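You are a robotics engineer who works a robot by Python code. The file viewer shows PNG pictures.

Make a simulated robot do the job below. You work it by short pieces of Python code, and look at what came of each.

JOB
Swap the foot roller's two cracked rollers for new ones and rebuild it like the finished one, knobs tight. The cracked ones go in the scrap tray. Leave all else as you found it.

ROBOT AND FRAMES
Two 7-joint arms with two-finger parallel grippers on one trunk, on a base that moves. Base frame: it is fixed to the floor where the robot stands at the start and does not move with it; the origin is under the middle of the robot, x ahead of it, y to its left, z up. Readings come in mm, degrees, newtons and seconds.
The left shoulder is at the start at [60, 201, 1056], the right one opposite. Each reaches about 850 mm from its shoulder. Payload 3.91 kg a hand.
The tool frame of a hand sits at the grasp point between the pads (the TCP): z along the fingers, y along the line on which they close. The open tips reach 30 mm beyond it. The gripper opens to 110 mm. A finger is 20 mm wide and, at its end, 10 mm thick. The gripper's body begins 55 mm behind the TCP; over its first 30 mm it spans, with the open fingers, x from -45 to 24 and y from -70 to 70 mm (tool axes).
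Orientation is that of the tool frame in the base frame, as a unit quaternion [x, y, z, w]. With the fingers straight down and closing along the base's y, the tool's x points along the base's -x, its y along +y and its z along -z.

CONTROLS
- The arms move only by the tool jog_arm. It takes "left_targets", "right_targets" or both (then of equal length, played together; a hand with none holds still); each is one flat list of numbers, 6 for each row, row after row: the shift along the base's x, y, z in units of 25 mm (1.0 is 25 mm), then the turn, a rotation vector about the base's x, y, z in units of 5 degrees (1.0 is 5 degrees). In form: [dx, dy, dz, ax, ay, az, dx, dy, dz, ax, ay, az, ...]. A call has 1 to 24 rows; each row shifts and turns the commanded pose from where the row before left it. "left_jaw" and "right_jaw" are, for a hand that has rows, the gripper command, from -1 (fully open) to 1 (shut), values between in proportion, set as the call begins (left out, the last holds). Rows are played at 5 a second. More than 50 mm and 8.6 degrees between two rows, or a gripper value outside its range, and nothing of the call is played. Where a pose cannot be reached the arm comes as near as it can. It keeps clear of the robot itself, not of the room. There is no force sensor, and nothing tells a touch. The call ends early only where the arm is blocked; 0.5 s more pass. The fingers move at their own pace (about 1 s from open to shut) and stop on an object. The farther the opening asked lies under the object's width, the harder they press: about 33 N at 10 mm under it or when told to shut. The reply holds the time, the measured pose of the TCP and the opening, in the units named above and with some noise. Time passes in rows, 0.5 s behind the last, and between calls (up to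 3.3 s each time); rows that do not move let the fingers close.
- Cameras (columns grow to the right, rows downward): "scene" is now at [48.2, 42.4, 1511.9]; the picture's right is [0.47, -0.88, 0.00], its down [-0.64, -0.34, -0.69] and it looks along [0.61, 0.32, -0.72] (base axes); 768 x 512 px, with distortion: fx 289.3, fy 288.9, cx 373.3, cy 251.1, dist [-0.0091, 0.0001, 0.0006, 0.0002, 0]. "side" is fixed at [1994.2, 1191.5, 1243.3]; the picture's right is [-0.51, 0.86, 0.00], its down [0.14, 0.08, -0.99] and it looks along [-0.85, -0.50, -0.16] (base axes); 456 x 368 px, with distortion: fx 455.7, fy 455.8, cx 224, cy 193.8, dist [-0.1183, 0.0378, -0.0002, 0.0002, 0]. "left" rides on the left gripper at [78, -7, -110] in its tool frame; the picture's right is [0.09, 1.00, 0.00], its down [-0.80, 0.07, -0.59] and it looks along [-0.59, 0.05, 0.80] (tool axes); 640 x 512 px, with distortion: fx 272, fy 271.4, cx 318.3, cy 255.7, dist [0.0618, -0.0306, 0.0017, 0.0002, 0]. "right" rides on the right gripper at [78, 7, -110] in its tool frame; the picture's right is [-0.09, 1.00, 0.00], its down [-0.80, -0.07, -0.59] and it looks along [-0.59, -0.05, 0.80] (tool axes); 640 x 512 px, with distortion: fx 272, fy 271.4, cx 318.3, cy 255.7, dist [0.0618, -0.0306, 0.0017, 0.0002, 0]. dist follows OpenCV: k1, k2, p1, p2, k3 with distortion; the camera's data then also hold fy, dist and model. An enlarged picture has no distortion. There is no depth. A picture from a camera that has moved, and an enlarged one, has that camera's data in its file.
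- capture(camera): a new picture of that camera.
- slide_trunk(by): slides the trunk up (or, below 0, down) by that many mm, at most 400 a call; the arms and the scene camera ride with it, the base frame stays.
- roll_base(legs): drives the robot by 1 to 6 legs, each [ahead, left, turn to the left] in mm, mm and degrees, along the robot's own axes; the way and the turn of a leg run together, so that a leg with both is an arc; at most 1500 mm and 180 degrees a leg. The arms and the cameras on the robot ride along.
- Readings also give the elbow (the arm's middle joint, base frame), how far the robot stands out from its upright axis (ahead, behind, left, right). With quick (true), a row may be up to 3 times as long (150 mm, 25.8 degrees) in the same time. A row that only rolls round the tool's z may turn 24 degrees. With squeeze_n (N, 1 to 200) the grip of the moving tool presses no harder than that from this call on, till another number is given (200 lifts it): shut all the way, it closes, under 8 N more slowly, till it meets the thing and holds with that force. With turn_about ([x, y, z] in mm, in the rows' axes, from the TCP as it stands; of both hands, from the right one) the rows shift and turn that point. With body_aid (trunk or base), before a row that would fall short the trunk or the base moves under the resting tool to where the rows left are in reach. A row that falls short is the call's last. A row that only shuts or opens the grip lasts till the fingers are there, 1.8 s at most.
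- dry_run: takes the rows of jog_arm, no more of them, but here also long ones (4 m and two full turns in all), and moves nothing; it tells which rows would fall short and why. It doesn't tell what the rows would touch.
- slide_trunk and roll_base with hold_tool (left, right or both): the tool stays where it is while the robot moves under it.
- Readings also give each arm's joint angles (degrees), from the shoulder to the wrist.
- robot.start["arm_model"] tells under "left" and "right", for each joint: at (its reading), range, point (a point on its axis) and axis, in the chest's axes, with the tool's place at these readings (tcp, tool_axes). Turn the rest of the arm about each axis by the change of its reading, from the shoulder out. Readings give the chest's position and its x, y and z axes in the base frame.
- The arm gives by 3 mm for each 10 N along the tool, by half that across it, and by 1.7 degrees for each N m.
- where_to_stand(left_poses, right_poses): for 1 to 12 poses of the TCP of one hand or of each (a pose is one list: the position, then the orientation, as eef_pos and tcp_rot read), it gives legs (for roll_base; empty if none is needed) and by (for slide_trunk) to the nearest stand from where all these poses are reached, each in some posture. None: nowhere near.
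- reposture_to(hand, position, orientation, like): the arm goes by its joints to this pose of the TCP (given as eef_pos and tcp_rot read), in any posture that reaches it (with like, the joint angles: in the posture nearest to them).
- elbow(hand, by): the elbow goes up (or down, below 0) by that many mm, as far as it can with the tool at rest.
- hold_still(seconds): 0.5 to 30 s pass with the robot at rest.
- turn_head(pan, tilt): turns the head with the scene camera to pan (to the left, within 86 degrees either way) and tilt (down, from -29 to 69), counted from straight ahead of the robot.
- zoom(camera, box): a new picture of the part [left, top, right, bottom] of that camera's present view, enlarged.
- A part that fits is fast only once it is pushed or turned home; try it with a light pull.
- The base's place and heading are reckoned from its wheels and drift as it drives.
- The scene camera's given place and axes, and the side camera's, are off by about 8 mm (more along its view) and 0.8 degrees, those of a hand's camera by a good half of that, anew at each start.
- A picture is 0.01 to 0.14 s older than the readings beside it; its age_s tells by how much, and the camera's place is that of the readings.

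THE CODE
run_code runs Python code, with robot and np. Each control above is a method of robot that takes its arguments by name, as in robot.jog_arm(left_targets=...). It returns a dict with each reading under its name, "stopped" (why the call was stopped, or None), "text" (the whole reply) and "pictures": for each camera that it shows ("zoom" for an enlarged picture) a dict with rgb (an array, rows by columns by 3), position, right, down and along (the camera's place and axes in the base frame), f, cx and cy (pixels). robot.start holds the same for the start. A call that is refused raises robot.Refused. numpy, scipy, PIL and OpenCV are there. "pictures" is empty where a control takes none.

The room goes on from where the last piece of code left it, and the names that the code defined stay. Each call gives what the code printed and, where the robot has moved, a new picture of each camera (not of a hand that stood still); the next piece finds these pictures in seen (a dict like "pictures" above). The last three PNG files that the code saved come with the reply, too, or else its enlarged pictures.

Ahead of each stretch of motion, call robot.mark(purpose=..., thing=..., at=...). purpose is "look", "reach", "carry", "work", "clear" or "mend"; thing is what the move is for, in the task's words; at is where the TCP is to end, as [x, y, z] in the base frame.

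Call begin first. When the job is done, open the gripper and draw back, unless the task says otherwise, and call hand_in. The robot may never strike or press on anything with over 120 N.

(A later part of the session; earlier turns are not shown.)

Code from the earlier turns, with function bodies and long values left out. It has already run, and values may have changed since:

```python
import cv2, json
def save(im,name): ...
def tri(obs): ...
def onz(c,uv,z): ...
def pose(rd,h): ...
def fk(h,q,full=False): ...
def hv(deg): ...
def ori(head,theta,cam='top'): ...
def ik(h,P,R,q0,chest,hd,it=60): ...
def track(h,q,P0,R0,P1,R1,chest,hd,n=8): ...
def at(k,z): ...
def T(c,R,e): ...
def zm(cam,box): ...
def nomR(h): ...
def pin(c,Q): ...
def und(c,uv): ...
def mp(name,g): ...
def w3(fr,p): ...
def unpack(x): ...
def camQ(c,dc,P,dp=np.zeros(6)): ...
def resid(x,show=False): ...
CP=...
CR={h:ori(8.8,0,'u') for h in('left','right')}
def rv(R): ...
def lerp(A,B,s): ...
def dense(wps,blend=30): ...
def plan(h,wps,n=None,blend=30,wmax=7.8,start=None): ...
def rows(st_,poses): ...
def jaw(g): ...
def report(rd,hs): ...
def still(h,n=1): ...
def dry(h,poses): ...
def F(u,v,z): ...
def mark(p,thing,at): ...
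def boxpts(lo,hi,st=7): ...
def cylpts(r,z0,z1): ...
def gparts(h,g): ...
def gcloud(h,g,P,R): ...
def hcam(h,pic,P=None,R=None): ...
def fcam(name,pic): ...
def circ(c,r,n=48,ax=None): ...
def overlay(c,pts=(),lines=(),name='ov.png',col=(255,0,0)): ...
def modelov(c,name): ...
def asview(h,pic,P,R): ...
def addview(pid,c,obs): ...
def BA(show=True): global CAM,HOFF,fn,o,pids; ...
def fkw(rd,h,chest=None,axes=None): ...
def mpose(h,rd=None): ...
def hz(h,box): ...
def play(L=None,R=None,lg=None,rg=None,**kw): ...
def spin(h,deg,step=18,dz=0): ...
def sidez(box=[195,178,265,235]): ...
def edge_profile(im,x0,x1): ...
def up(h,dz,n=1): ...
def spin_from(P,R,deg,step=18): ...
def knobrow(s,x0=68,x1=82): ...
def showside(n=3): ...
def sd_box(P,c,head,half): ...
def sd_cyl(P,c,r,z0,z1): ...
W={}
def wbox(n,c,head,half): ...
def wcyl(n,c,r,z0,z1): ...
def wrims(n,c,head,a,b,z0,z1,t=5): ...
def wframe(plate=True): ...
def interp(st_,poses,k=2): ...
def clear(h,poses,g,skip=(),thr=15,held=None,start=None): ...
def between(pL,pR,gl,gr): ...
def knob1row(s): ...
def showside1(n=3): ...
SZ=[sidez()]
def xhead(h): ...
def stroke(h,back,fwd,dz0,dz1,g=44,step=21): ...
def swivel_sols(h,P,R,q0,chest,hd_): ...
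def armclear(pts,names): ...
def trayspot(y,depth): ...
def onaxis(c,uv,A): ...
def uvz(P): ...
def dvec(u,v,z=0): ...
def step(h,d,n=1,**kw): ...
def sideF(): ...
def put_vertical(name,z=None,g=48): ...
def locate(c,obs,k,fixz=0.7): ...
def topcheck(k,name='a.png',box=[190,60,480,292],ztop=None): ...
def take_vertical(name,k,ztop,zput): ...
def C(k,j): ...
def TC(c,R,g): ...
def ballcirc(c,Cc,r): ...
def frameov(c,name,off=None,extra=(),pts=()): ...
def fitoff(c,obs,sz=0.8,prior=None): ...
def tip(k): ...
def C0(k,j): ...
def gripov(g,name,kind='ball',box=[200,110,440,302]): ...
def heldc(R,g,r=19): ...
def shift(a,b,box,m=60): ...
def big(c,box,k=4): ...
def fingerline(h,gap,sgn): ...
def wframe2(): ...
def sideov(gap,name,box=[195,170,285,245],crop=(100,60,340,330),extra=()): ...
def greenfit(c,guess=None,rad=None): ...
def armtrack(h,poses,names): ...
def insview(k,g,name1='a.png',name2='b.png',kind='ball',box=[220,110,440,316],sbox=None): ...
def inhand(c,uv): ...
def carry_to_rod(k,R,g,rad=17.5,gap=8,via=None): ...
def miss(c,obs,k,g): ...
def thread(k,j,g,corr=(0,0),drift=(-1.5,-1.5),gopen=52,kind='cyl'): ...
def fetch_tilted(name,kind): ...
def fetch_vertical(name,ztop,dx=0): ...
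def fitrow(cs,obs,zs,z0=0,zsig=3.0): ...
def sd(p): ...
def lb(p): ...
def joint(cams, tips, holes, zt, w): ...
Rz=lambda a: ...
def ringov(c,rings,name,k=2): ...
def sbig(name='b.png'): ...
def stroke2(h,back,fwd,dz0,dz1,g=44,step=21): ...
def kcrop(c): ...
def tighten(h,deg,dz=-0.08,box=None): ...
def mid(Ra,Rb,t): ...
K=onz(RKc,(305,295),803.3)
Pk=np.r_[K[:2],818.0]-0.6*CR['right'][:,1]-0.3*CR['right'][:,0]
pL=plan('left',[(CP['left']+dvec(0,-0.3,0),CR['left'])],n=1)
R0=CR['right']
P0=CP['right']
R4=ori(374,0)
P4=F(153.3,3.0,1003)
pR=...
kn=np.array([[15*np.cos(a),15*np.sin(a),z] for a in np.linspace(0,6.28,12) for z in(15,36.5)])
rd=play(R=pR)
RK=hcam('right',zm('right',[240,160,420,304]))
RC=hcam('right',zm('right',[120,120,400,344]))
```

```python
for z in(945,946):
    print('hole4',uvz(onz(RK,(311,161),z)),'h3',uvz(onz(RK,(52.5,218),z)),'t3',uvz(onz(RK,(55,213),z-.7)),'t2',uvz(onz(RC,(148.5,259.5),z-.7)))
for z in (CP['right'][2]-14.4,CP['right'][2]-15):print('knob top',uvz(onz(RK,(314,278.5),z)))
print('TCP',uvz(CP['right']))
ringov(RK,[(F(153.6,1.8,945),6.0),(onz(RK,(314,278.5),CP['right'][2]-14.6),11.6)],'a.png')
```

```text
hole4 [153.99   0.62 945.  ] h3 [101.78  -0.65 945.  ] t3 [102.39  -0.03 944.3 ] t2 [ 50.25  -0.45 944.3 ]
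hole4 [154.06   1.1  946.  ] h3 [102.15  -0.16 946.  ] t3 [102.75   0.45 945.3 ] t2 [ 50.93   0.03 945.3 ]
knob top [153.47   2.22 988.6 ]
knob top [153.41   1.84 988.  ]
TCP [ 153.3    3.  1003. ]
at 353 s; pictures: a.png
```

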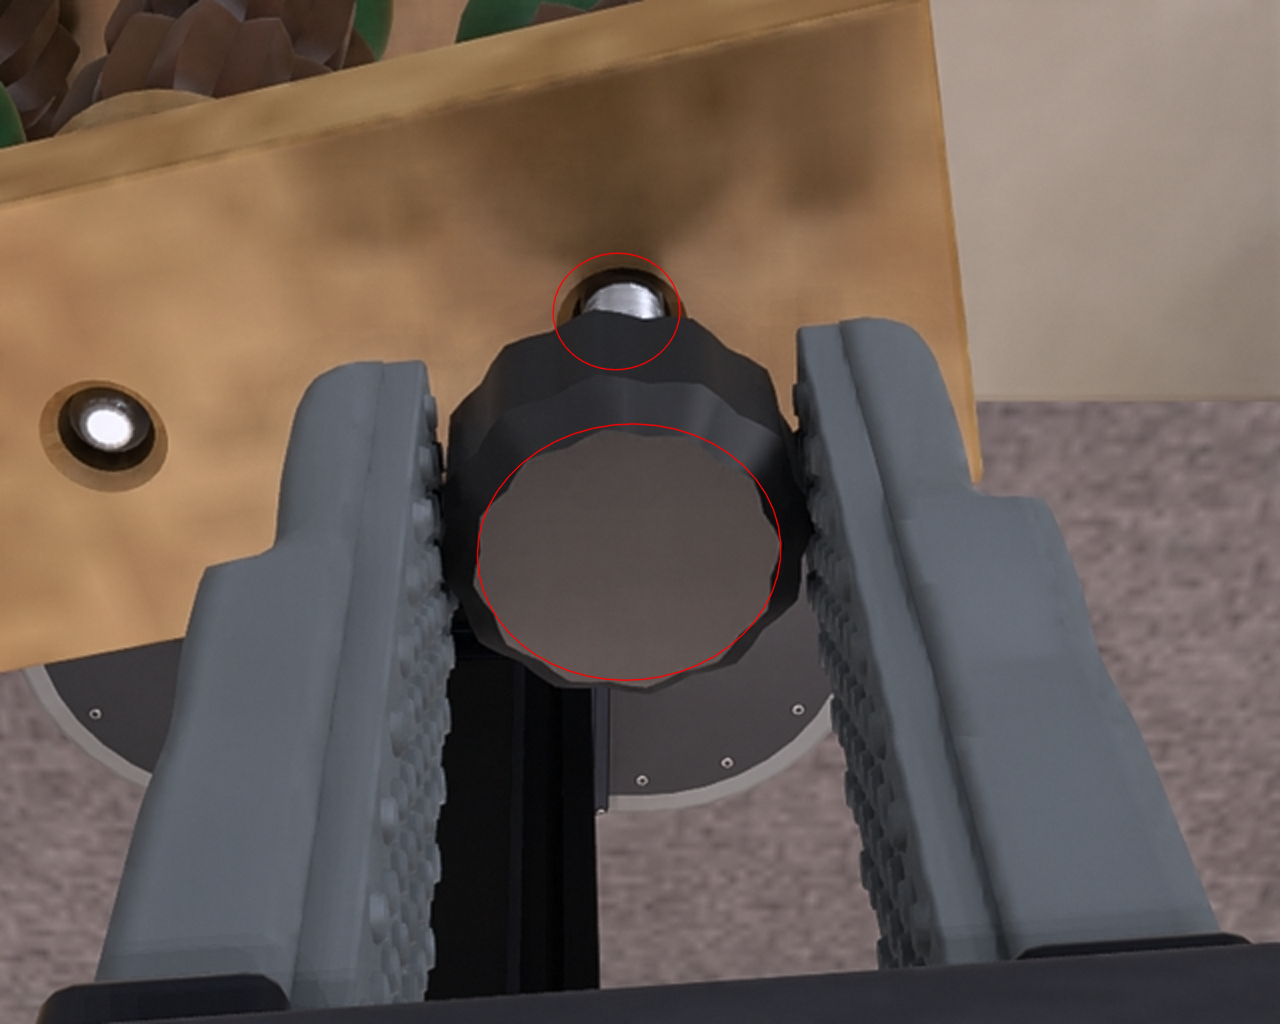

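```python
PR=CP['right']+dvec(0.9,-0.3,0)
rd=play(R=plan('right',[(PR+[0,0,-5],CR['right'],4),(PR+[0,0,-17.2],CR['right'],4)],blend=1))
RK=hcam('right',zm('right',[240,160,420,304]));save(RK['rgb'],'a.png')
im=sbig()
SZ.append(sidez());print(knobrow(SZ[-1]))
```

```text
right t 354.2 pos [610.7 308.8 988.6] dpos [-1.54  0.14  2.8 ] drot [-0.03  0.23 -0.33] gap 28.4 q [ -13   33   14  104  -31   57 -139] elb [ 463   93 1368] chest z 1084.2
(108.92, 164.47, 32.88)
at 354 s; pictures: scene, right, side, a.png, b.png
```

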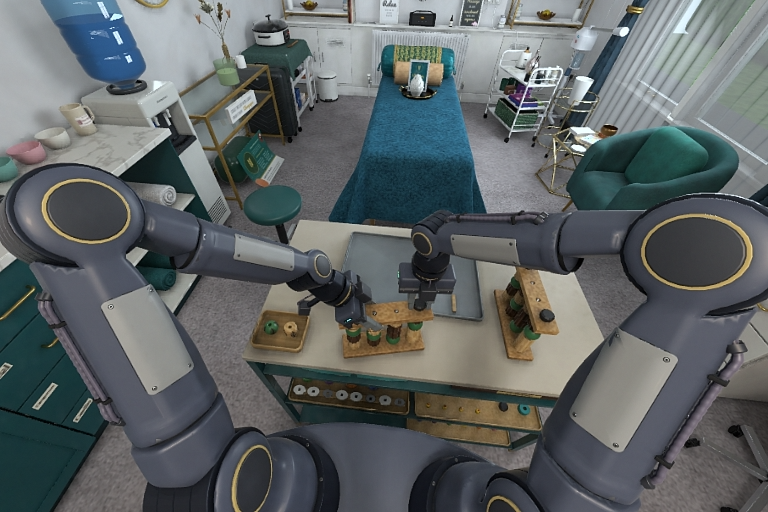

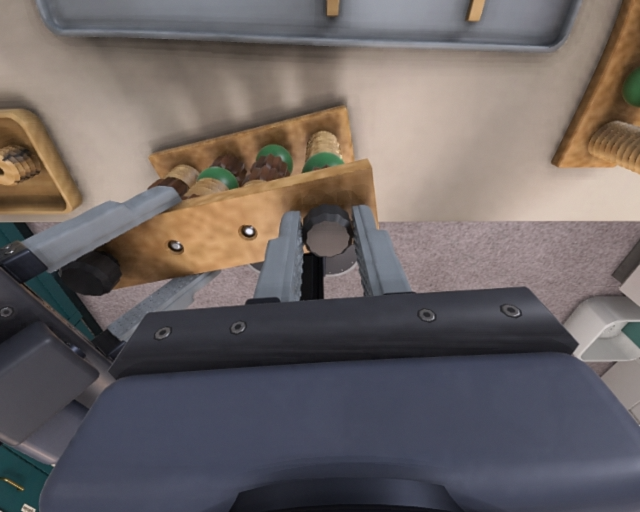

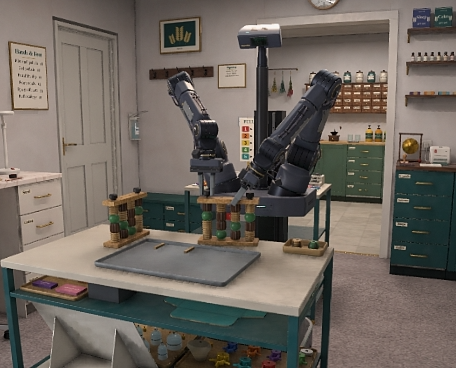

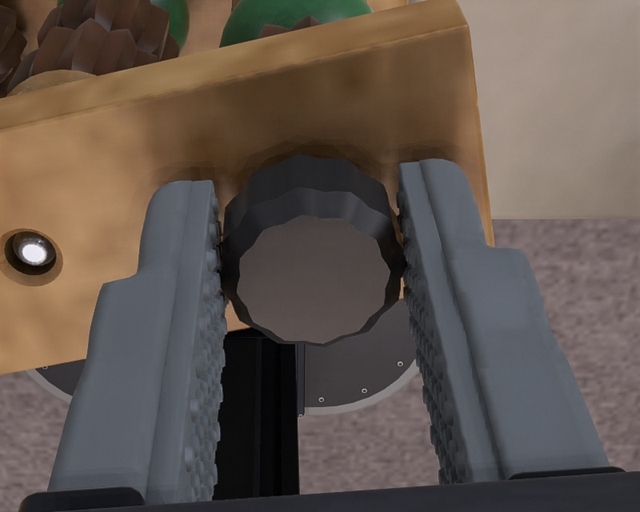

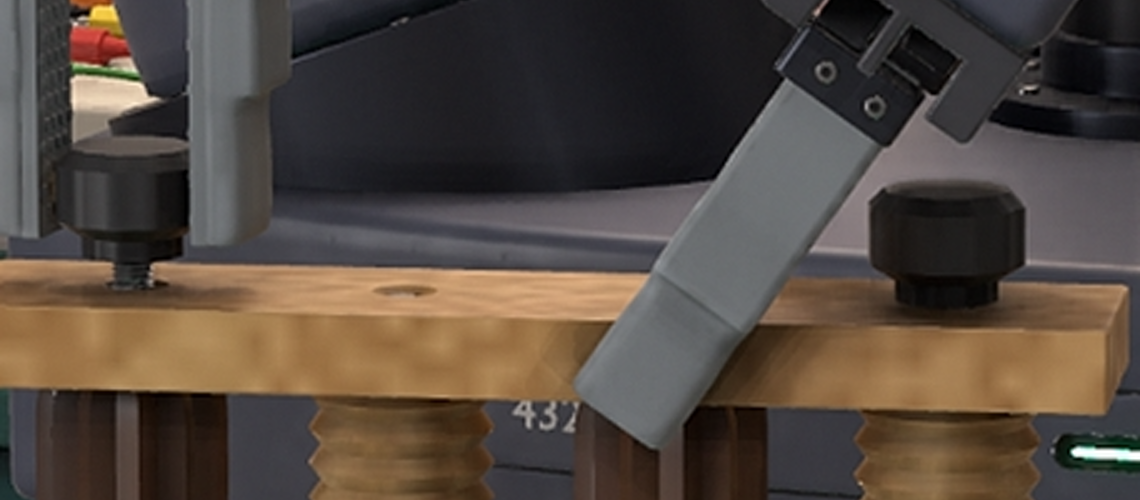

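```python
def spin_ax(h,A,deg,step=20,dz=0):
    n=int(np.ceil(abs(deg)/step))+1;w=np.ones(n);w[0]=w[-1]=.5;s=np.cumsum(w)/w.sum();out=[]
    for x in s:
        Q=Rz(deg*x);d=CP[h]-A;d[2]=0
        out.append((np.r_[A[:2],CP[h][2]+dz*x]+Q@d,Q@CR[h]))
    return out
A4=CP['right']-1.1*CR['right'][:,0]
for d in(-364,-345):
    p=spin_ax('right',A4,d,20,-0.8)
    print(d,between(still('left',1),p,50,29),dry('right',p))
print(rd["right joints allow a turn about the tool's z of"], robot.start['arm_model']['right']['joints'][-1] if 'joints' in robot.start['arm_model']['right'] else '')
```

```text
-364 [33, 30, 36, 50, 63, 44, 33, 30, 35, 38, 38, 45, 44, 43, 44, 51, 40, 37, 40, 35] every row is in reach
-345 [33, 30, 36, 50, 63, 44, 33, 30, 35, 38, 38, 45, 44, 43, 44, 51, 40, 37, 39] every row is in reach
[360.0, -50.0]
at 354 s; pictures: scene, side
```

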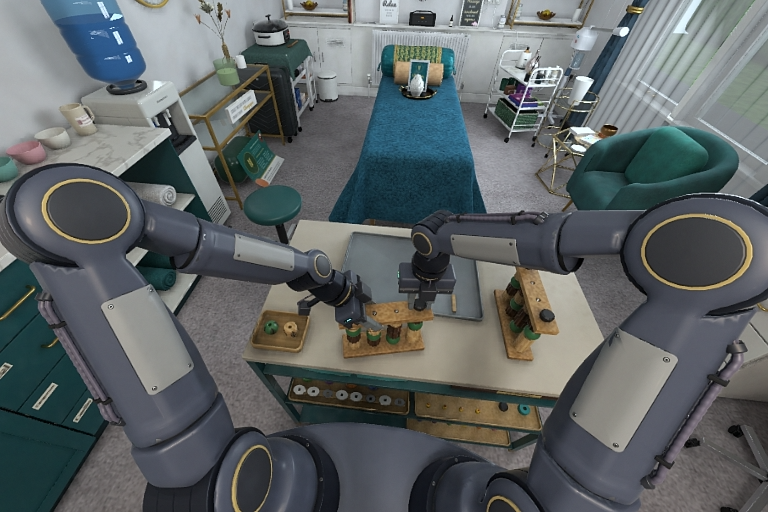

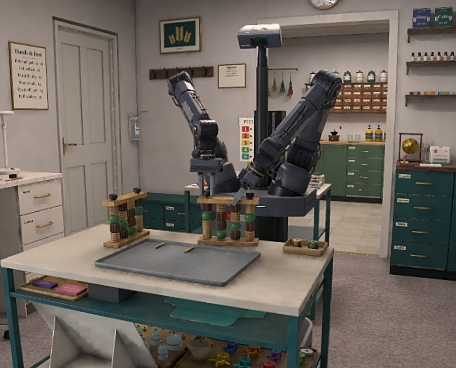

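```python
p=spin_ax('right',A4,-350,20,-0.8)
mark('work','knob 4',p[-1][0])
rd=play(R=p)
print(rd["right joints allow a turn about the tool's z of"])
RK=hcam('right',zm('right',[240,160,420,304]));save(RK['rgb'],'a.png')
im=sbig()
SZ.append(sidez());print(knobrow(SZ[-1]),xhead('right'))
```

```text
right t 358.4 pos [610.9 308.1 986.4] dpos [-1.27 -0.74  1.4 ] drot [-0.14  0.09 -0.23] gap 28.4 q [-70  56 -69 104  37  59 155] elb [ 343  315 1351] chest z 1084.6
[40.0, -360.0]
(111.13, 164.47, 31.58) 23.999999999999982
at 358 s; pictures: scene, right, side, a.png, b.png
```

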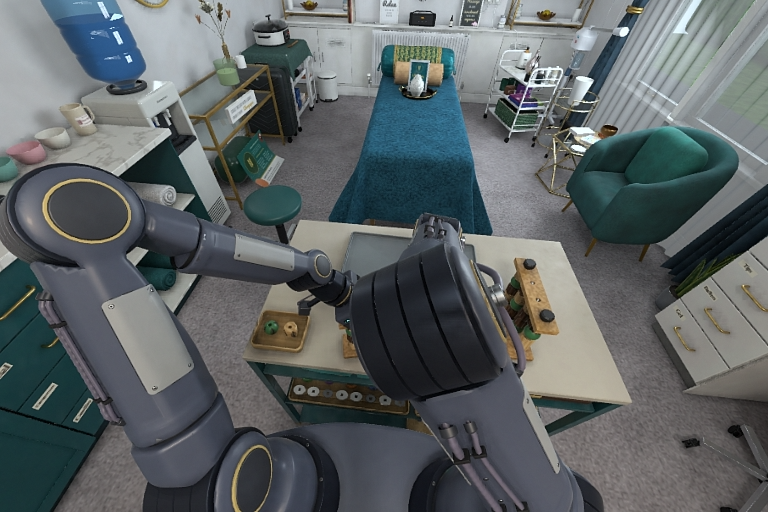

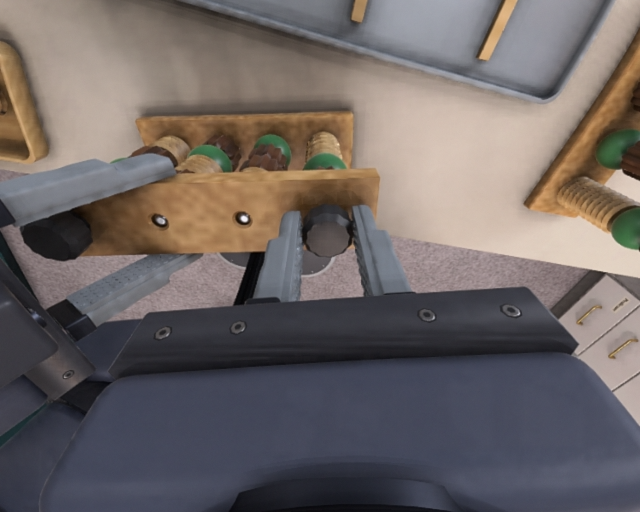

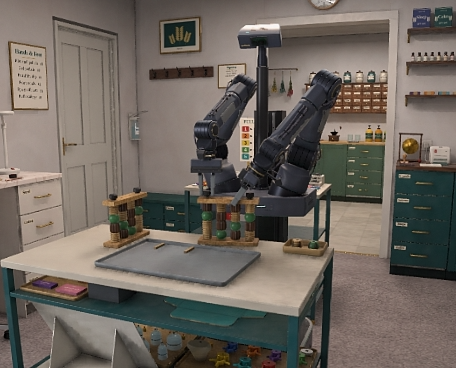

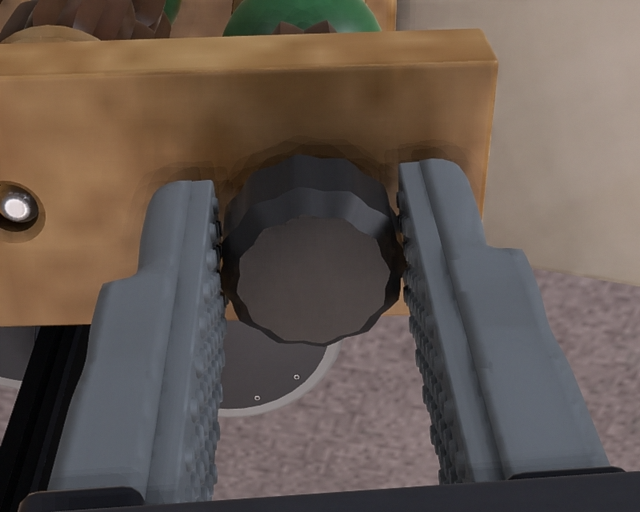

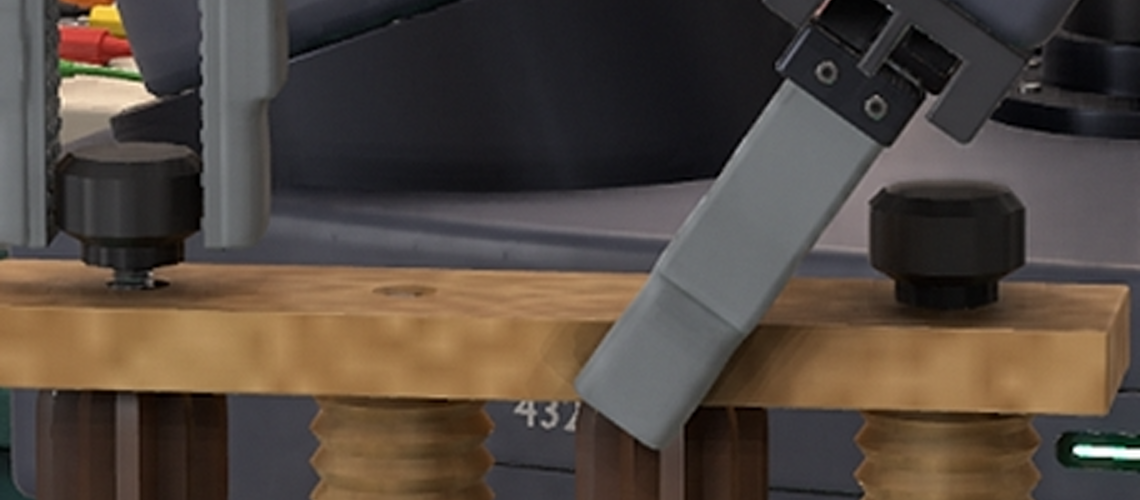

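```python
h='right'
P=np.r_[A4[:2],983.0]
mark('work','knob 4',P-[0,0,2.7])
play(R=still(h)+[(P,CR[h])]+spin_from(P,CR[h],372,22.5),rg=44)
RK0=hcam('right',zm('right',[240,160,420,304]));save(RK0['rgb'],'c.png')
rd=play(R=still(h,2)+spin(h,-372,21,-1.35),rg=0)
SZ.append(sidez());print(knobrow(SZ[-1]),xhead('right'))
rd=stroke2('right',372,-372,0,-1.35)
SZ.append(sidez());print(knobrow(SZ[-1]),xhead('right'))
RK=hcam('right',zm('right',[240,160,420,304]));save(RK['rgb'],'a.png')
im=sbig()
```

```text
right t 363.4 pos [612.1 308.4 983.3] dpos [0.93 0.   0.3 ] drot [ 0.07  0.14 -0.25] gap 43.6 q [  -8   35   20  105  -35   58 -158] elb [ 473   84 1355] chest z 1085.1
right t 368.5 pos [612.  308.8 982.6] dpos [0.83 0.4  0.95] drot [ 0.09  0.14 -0.57] gap 29.0 q [-69  56 -68 105  37  58 154] elb [ 343  317 1355] chest z 1085.1
(113.42, 164.5, 30.24) 23.999999999999982
right t 373.3 pos [612.3 307.1 981.4] dpos [ 1.13 -1.3  -0.25] drot [-0.18 -0.18  0.  ] gap 43.9 q [  -8   35   20  105  -36   58 -157] elb [ 471   84 1354] chest z 1085.0
right t 378.7 pos [610.2 308.4 980. ] dpos [-0.97  0.   -0.3 ] drot [-0.14  0.09 -0.68] gap 28.7 q [-69  56 -68 105  38  58 154] elb [ 345  317 1356] chest z 1085.1
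(115.44, 164.47, 29.02) 23.999999999999982
at 379 s; pictures: scene, right, side, c.png, a.png, b.png
```

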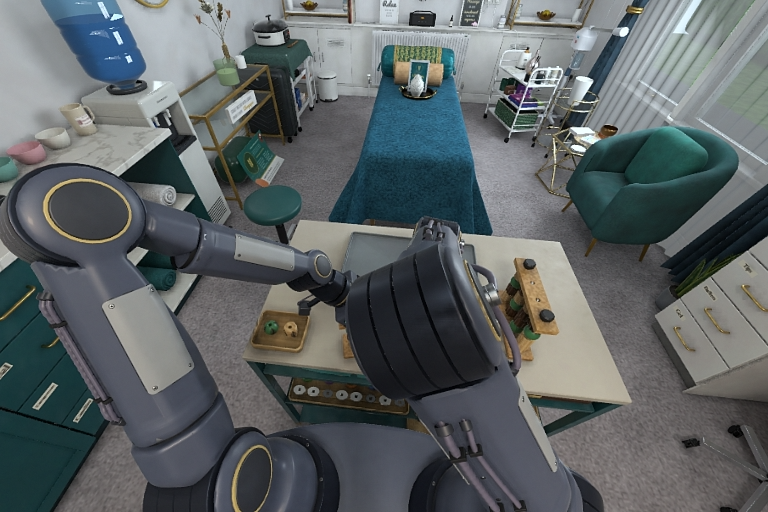

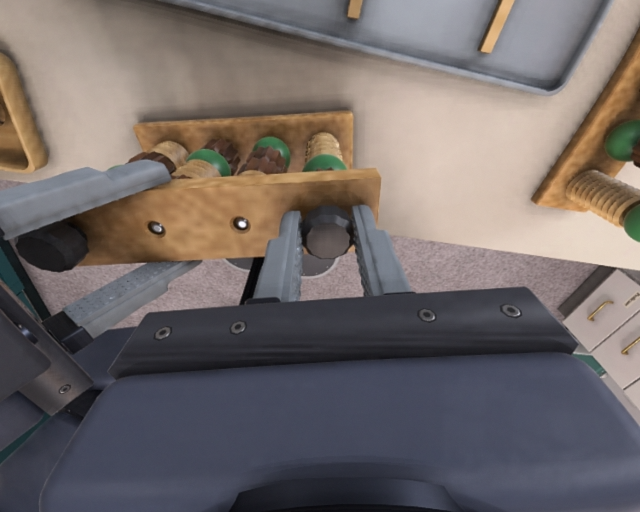

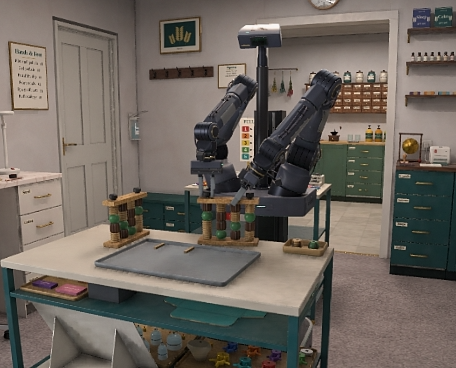

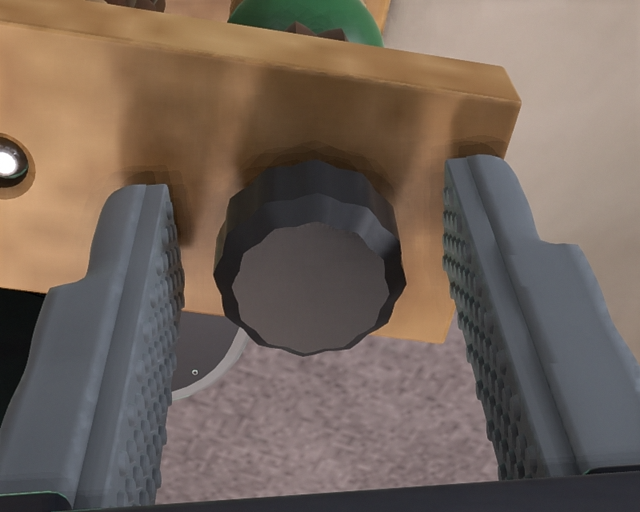

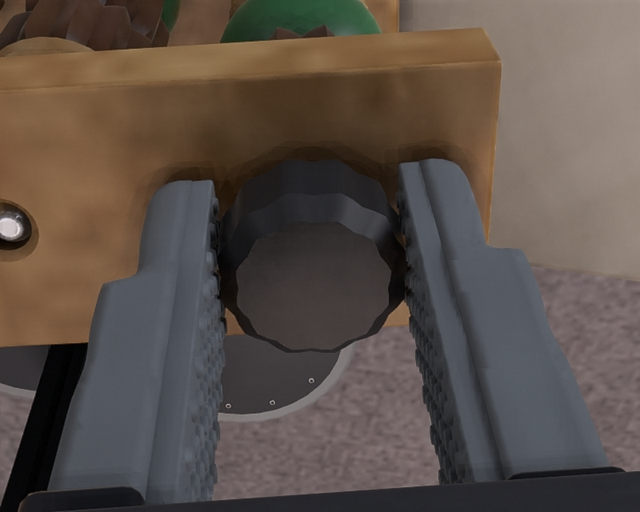

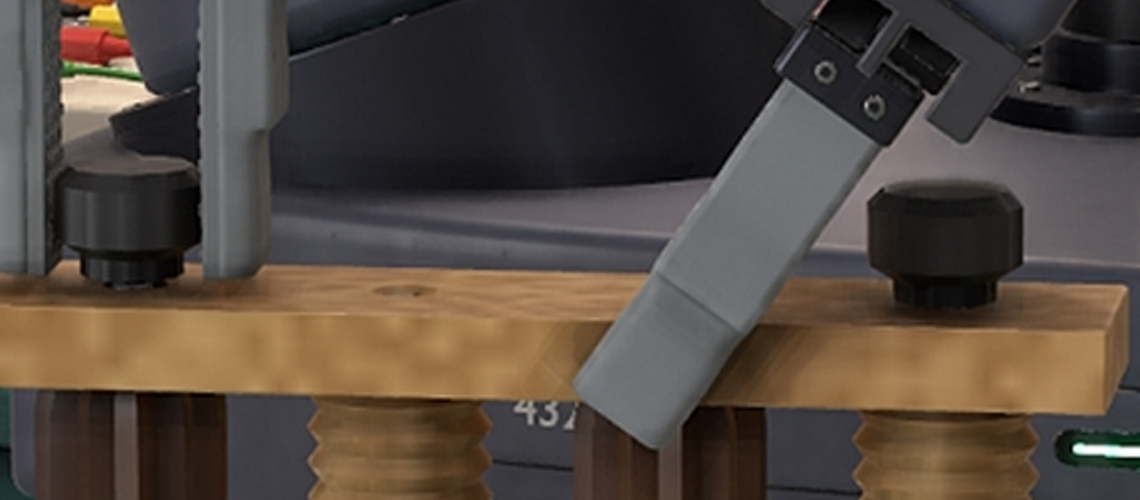

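```python
rd=stroke2('right',372,-330,0.3,-1.2)
SZ.append(sidez());print(knobrow(SZ[-1]),xhead('right'))
RK=hcam('right',zm('right',[240,160,420,304]));KP=[RK]
def kcrop(c): 
    im=c['rgb'][120:390,180:450].astype(float);return np.clip((im/255)**0.6*255*1.25,0,255).astype(np.uint8)
tighten('right',-37)
im=sbig()
```

```text
right t 383.6 pos [611.8 307.1 981.2] dpos [ 0.63 -1.3   0.6 ] drot [-0.18  0.18 -0.47] gap 43.6 q [  -8   35   20  105  -36   58 -157] elb [ 474   82 1356] chest z 1084.7
right t 388.6 pos [610.7 308.2 980.5] dpos [-0.47 -0.2   1.1 ] drot [ 0.    0.   -0.24] gap 28.8 q [-65  49 -59 105  27  53 121] elb [ 360  278 1373] chest z 1085.5
(117.63, 164.47, 27.73) 66.00000000000001
right t 389.9 pos [610.9 309.1 980. ] dpos [-0.27  0.7   0.68] drot [-0.11 -0.03  0.43] gap 28.9 q [-68  55 -66 105  36  57 150] elb [ 347  313 1353] chest z 1085.6
(117.33, 164.27, 27.79) 29
at 390 s; pictures: scene, right, side, a.png, b.png
```

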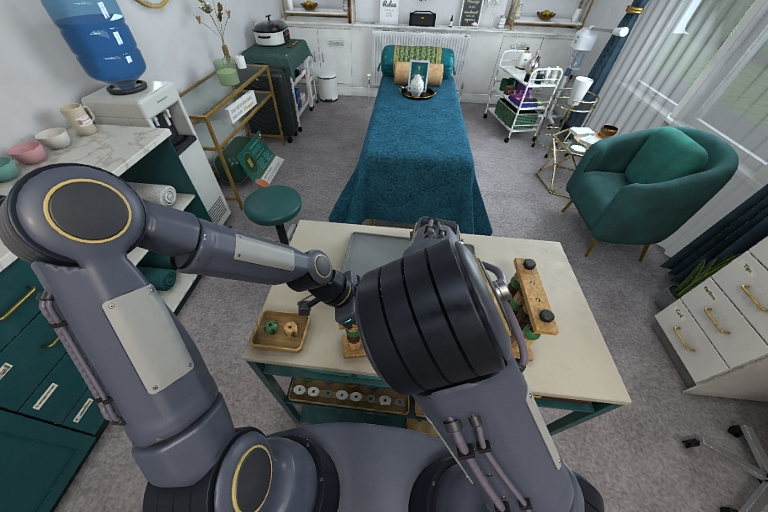

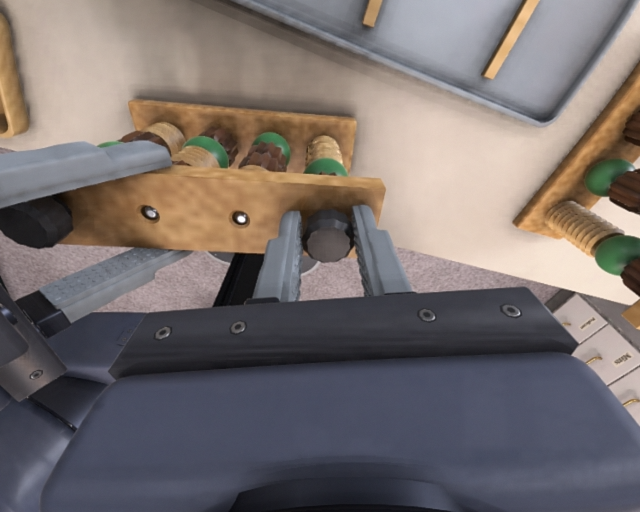

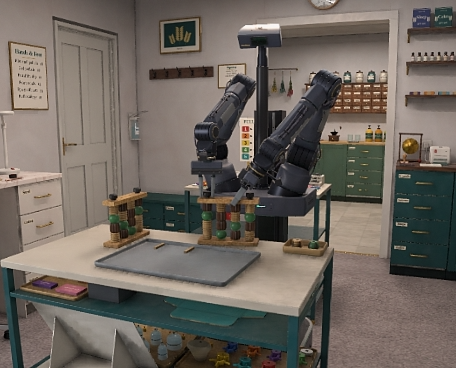

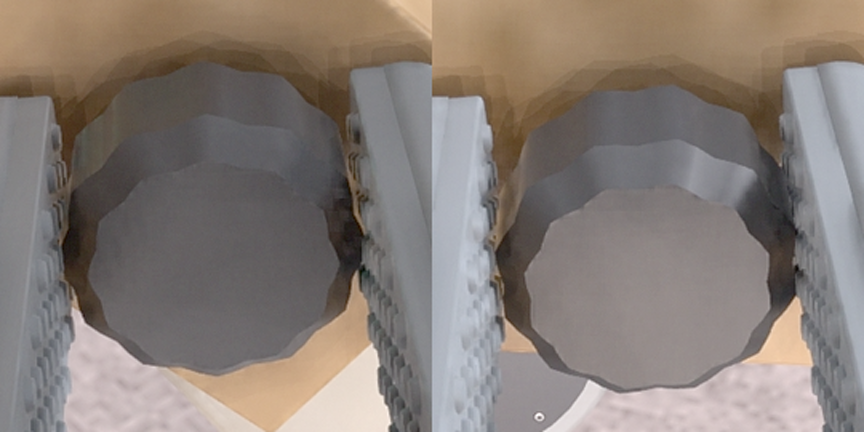

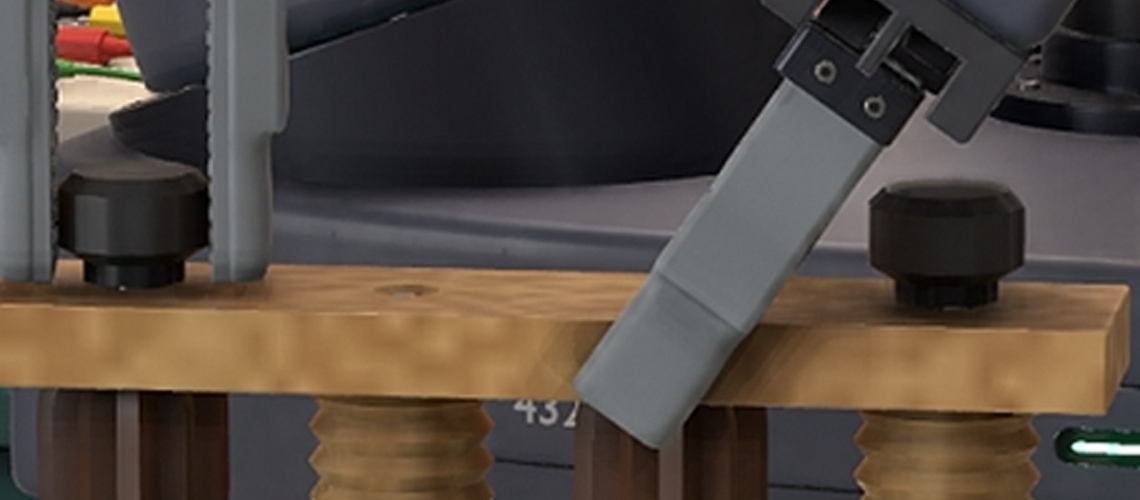

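```python
print([ (i,knobrow(s)[2]) for i,s in enumerate(SZ[:3])],[ (i,knob1row(s)[2]) for i,s in enumerate(SZ[:3])])
a=SZ[0];b=sidez()
print(knobrow(b),knob1row(b))
g=lambda s:np.clip((s/255.)**0.7*255*1.15,0,255).astype(np.uint8)
save(np.vstack([np.hstack([cv2.resize(g(s[95:180,30:130]),None,fx=5,fy=5,interpolation=cv2.INTER_CUBIC),cv2.resize(g(s[100:185,300:400]),None,fx=5,fy=5,interpolation=cv2.INTER_CUBIC)]) for s in(a,b)]),'a.png')
f=zm('side',[95,180,160,250]);save(cv2.resize(f['rgb'],None,fx=2,fy=2,interpolation=cv2.INTER_CUBIC),'b.png')
```

```text
[(0, 35.39), (1, 35.07), (2, 35.16)] [(0, 26.91), (1, 28.1), (2, 29.72)]
(117.31, 164.26, 27.8) (97.66, 169.46, 42.51)
at 390 s; pictures: a.png, b.png
```

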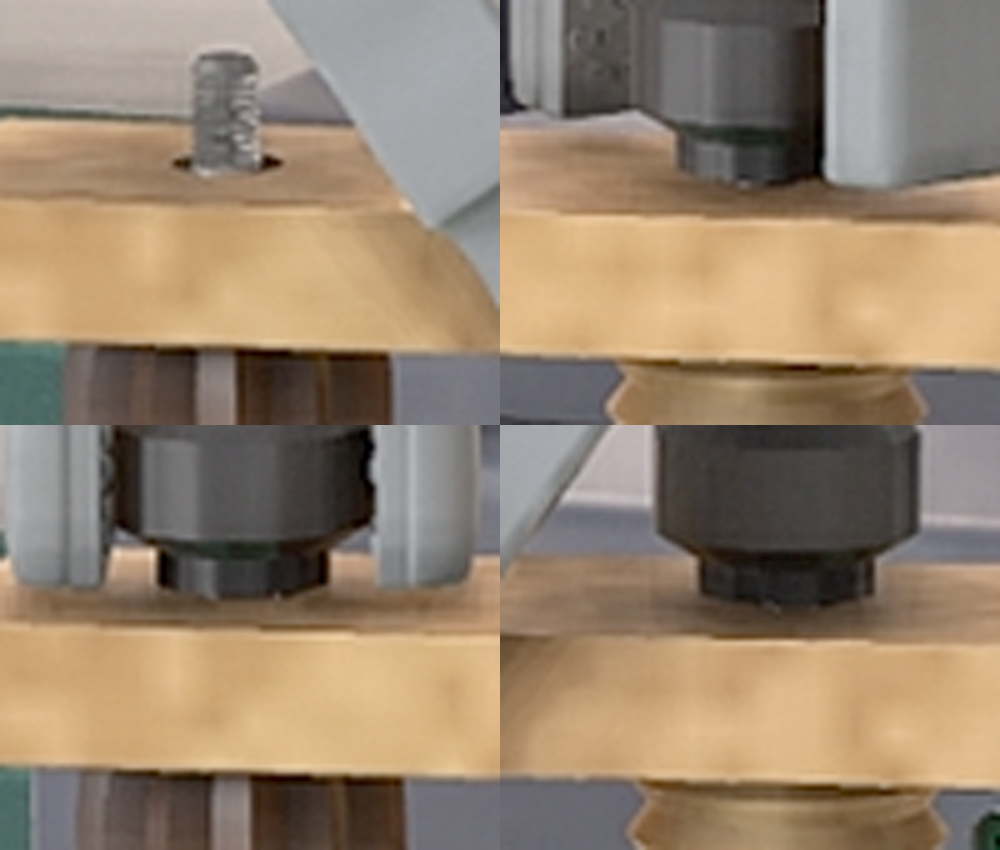

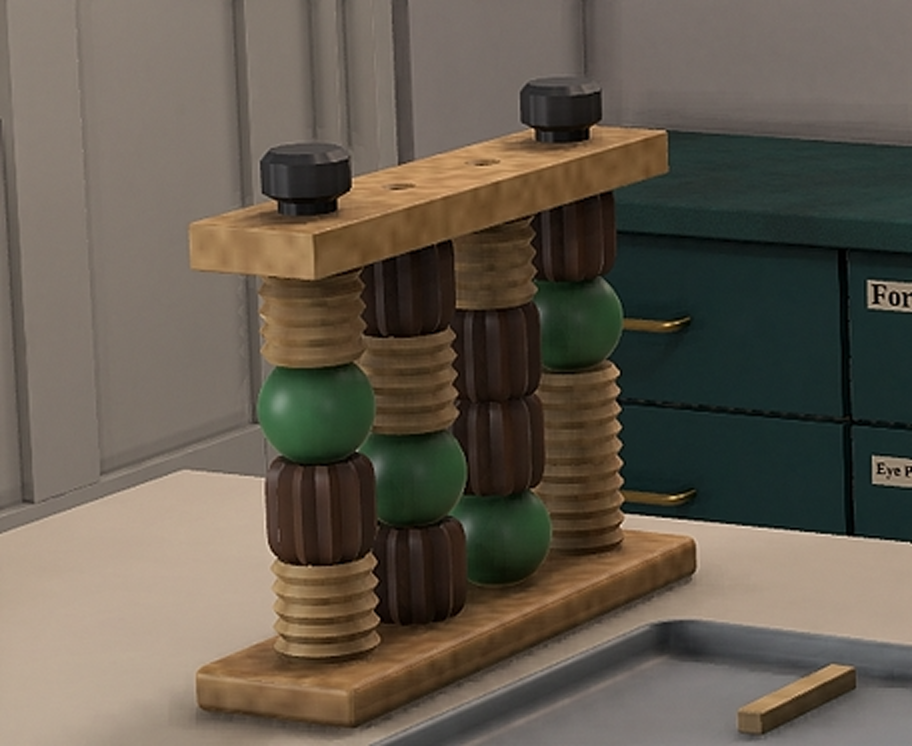

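```python
wcyl('knob4',A4,15,945,967)
P0=CP['right'];R0=CR['right'];Re=ori(105,0)
pR=still('right',2)+plan('right',[(P0+[0,0,45],R0,20),(np.array([580,200,1090.]),Re,35)],blend=20)
P0=CP['left'];R0=CR['left']
pL=still('left',3)+plan('left',[(P0-R0[:,2]*40+[0,0,25],R0,18),(np.array([520,530,1085.]),R0,30)],blend=20)
print(len(pR),len(pL),clear('right',pR[2:],56,thr=12),clear('left',pL[3:],68,thr=12))
print(between(pL,pR,68,56),dry('right',pR),dry('left',pL))
mark('clear','knob 4 and top plate',pR[-1][0])
play(R=pR[:1],rg=56)
rd=play(L=pL,R=pR[1:],lg=68)
a=zm('scene',[240,270,450,380]);save(a['rgb'],'a.png')
b=zm('side',[185,185,270,255]);save(cv2.resize(b['rgb'],None,fx=2,fy=2,interpolation=cv2.INTER_CUBIC),'b.png')
c=zm('scene',[330,280,445,357]);save(c['rgb'],'c.png')
```

```text
15 12 {('fing', 'plate'): (9.1, 0)} {('fing', 'plate'): (8.9, 1)}
[37, 37, 40, 49, 61, 71, 87, 116, 149, 167, 188, 202, 208, 216, 221] every row is in reach every row is in reach
right t 391.2 pos [611.1 307.9 978.4] dpos [-0.07 -0.5  -0.92] drot [-0.17  0.19 -0.4 ] gap 55.6 q [-68  56 -67 105  36  57 150] elb [ 351  314 1353] chest z 1085.5
left t 394.9 pos [ 517.2  530.5 1083.5] dpos [-2.8  0.5 -1.5] drot [-0.01  0.06  0.28] gap 67.7 q [ 20   1  17 119  17  55 -91] elb [ 200  639 1401] chest z 1086.8
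right t 394.9 pos [ 580.7  198.4 1089.5] dpos [ 0.7 -1.6 -0.5] drot [-0.05 -0.25 -0.3 ] gap 55.6 q [-75  20 -70 109  -2  66  91] elb [ 303  123 1421] chest z 1086.8
at 395 s; pictures: scene, right, left, side, a.png, b.png, c.png
```

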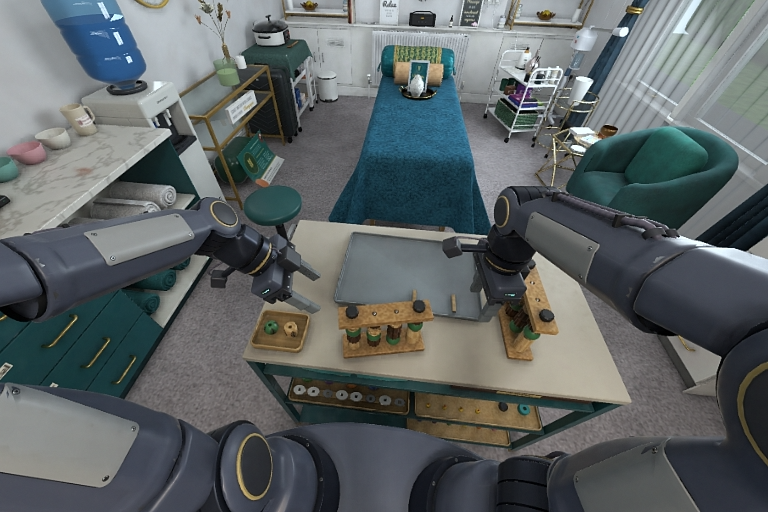

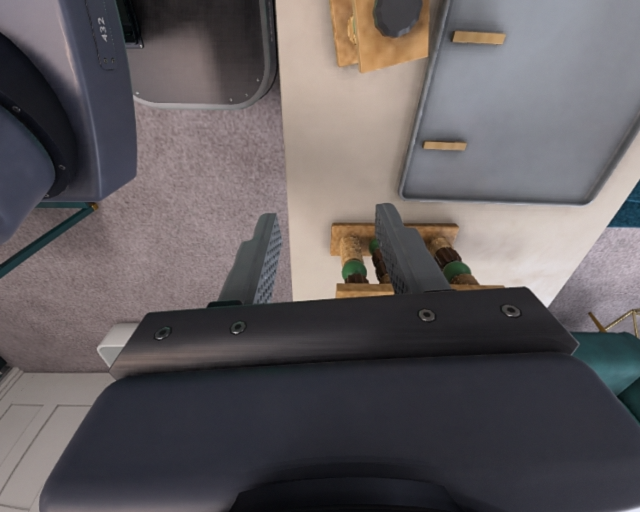

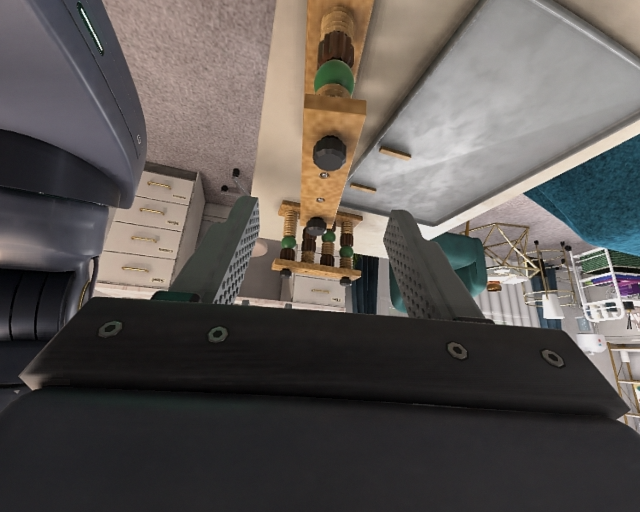

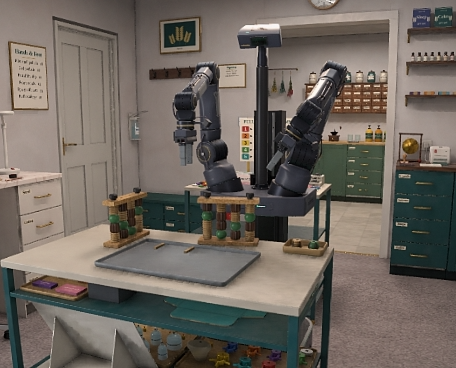

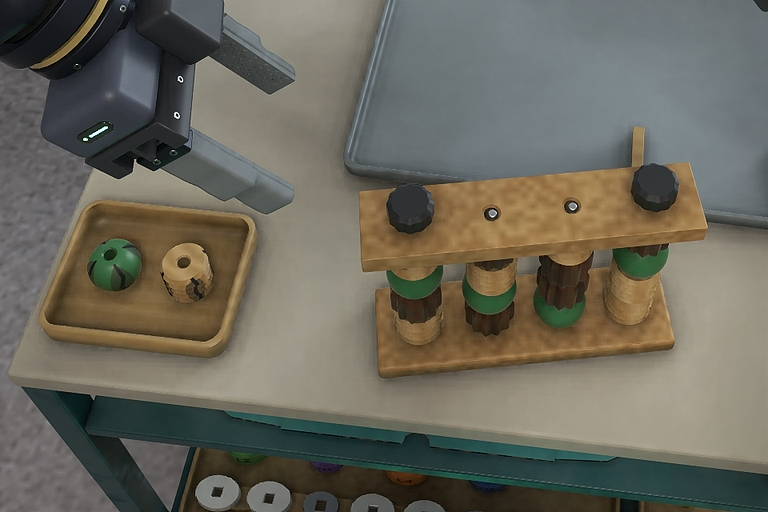

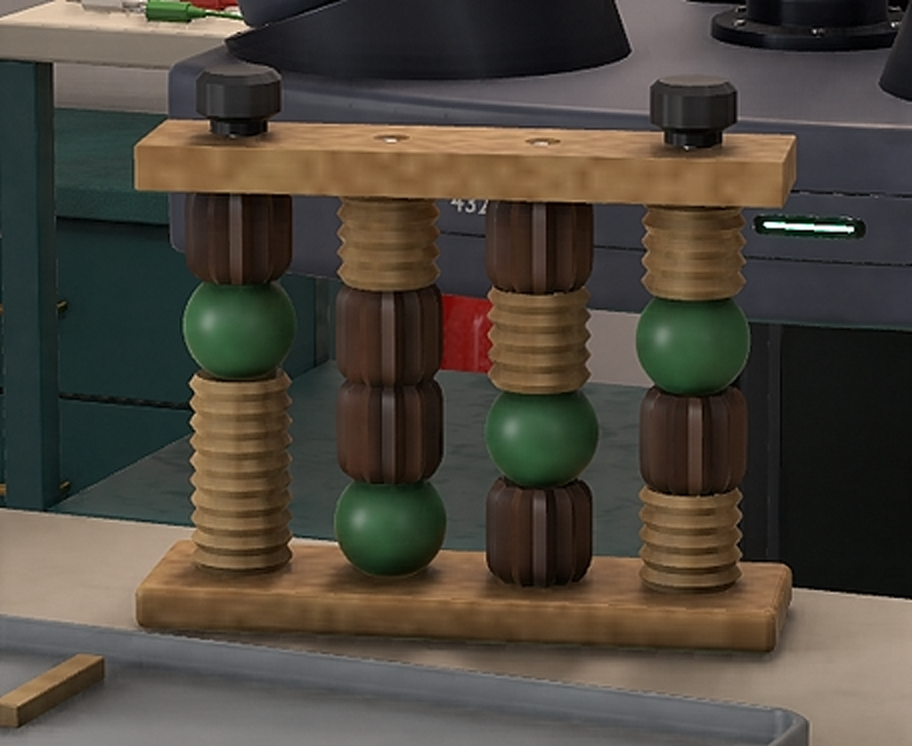

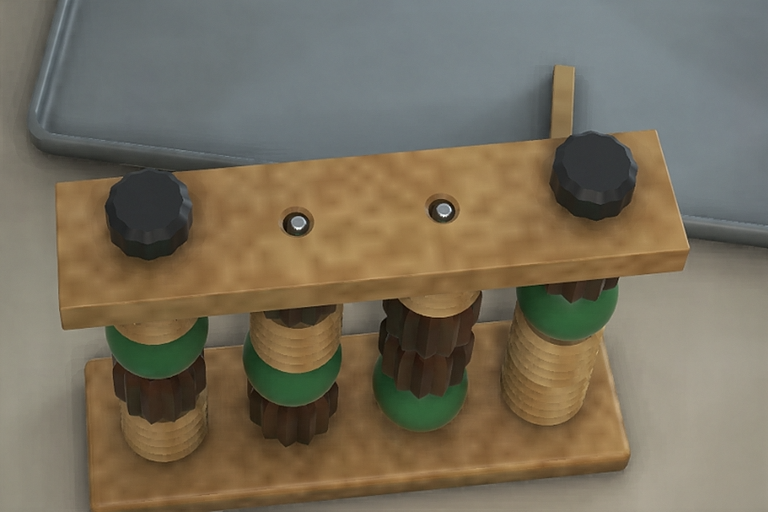

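Request:
hand_in()

```text
Handed in.
```

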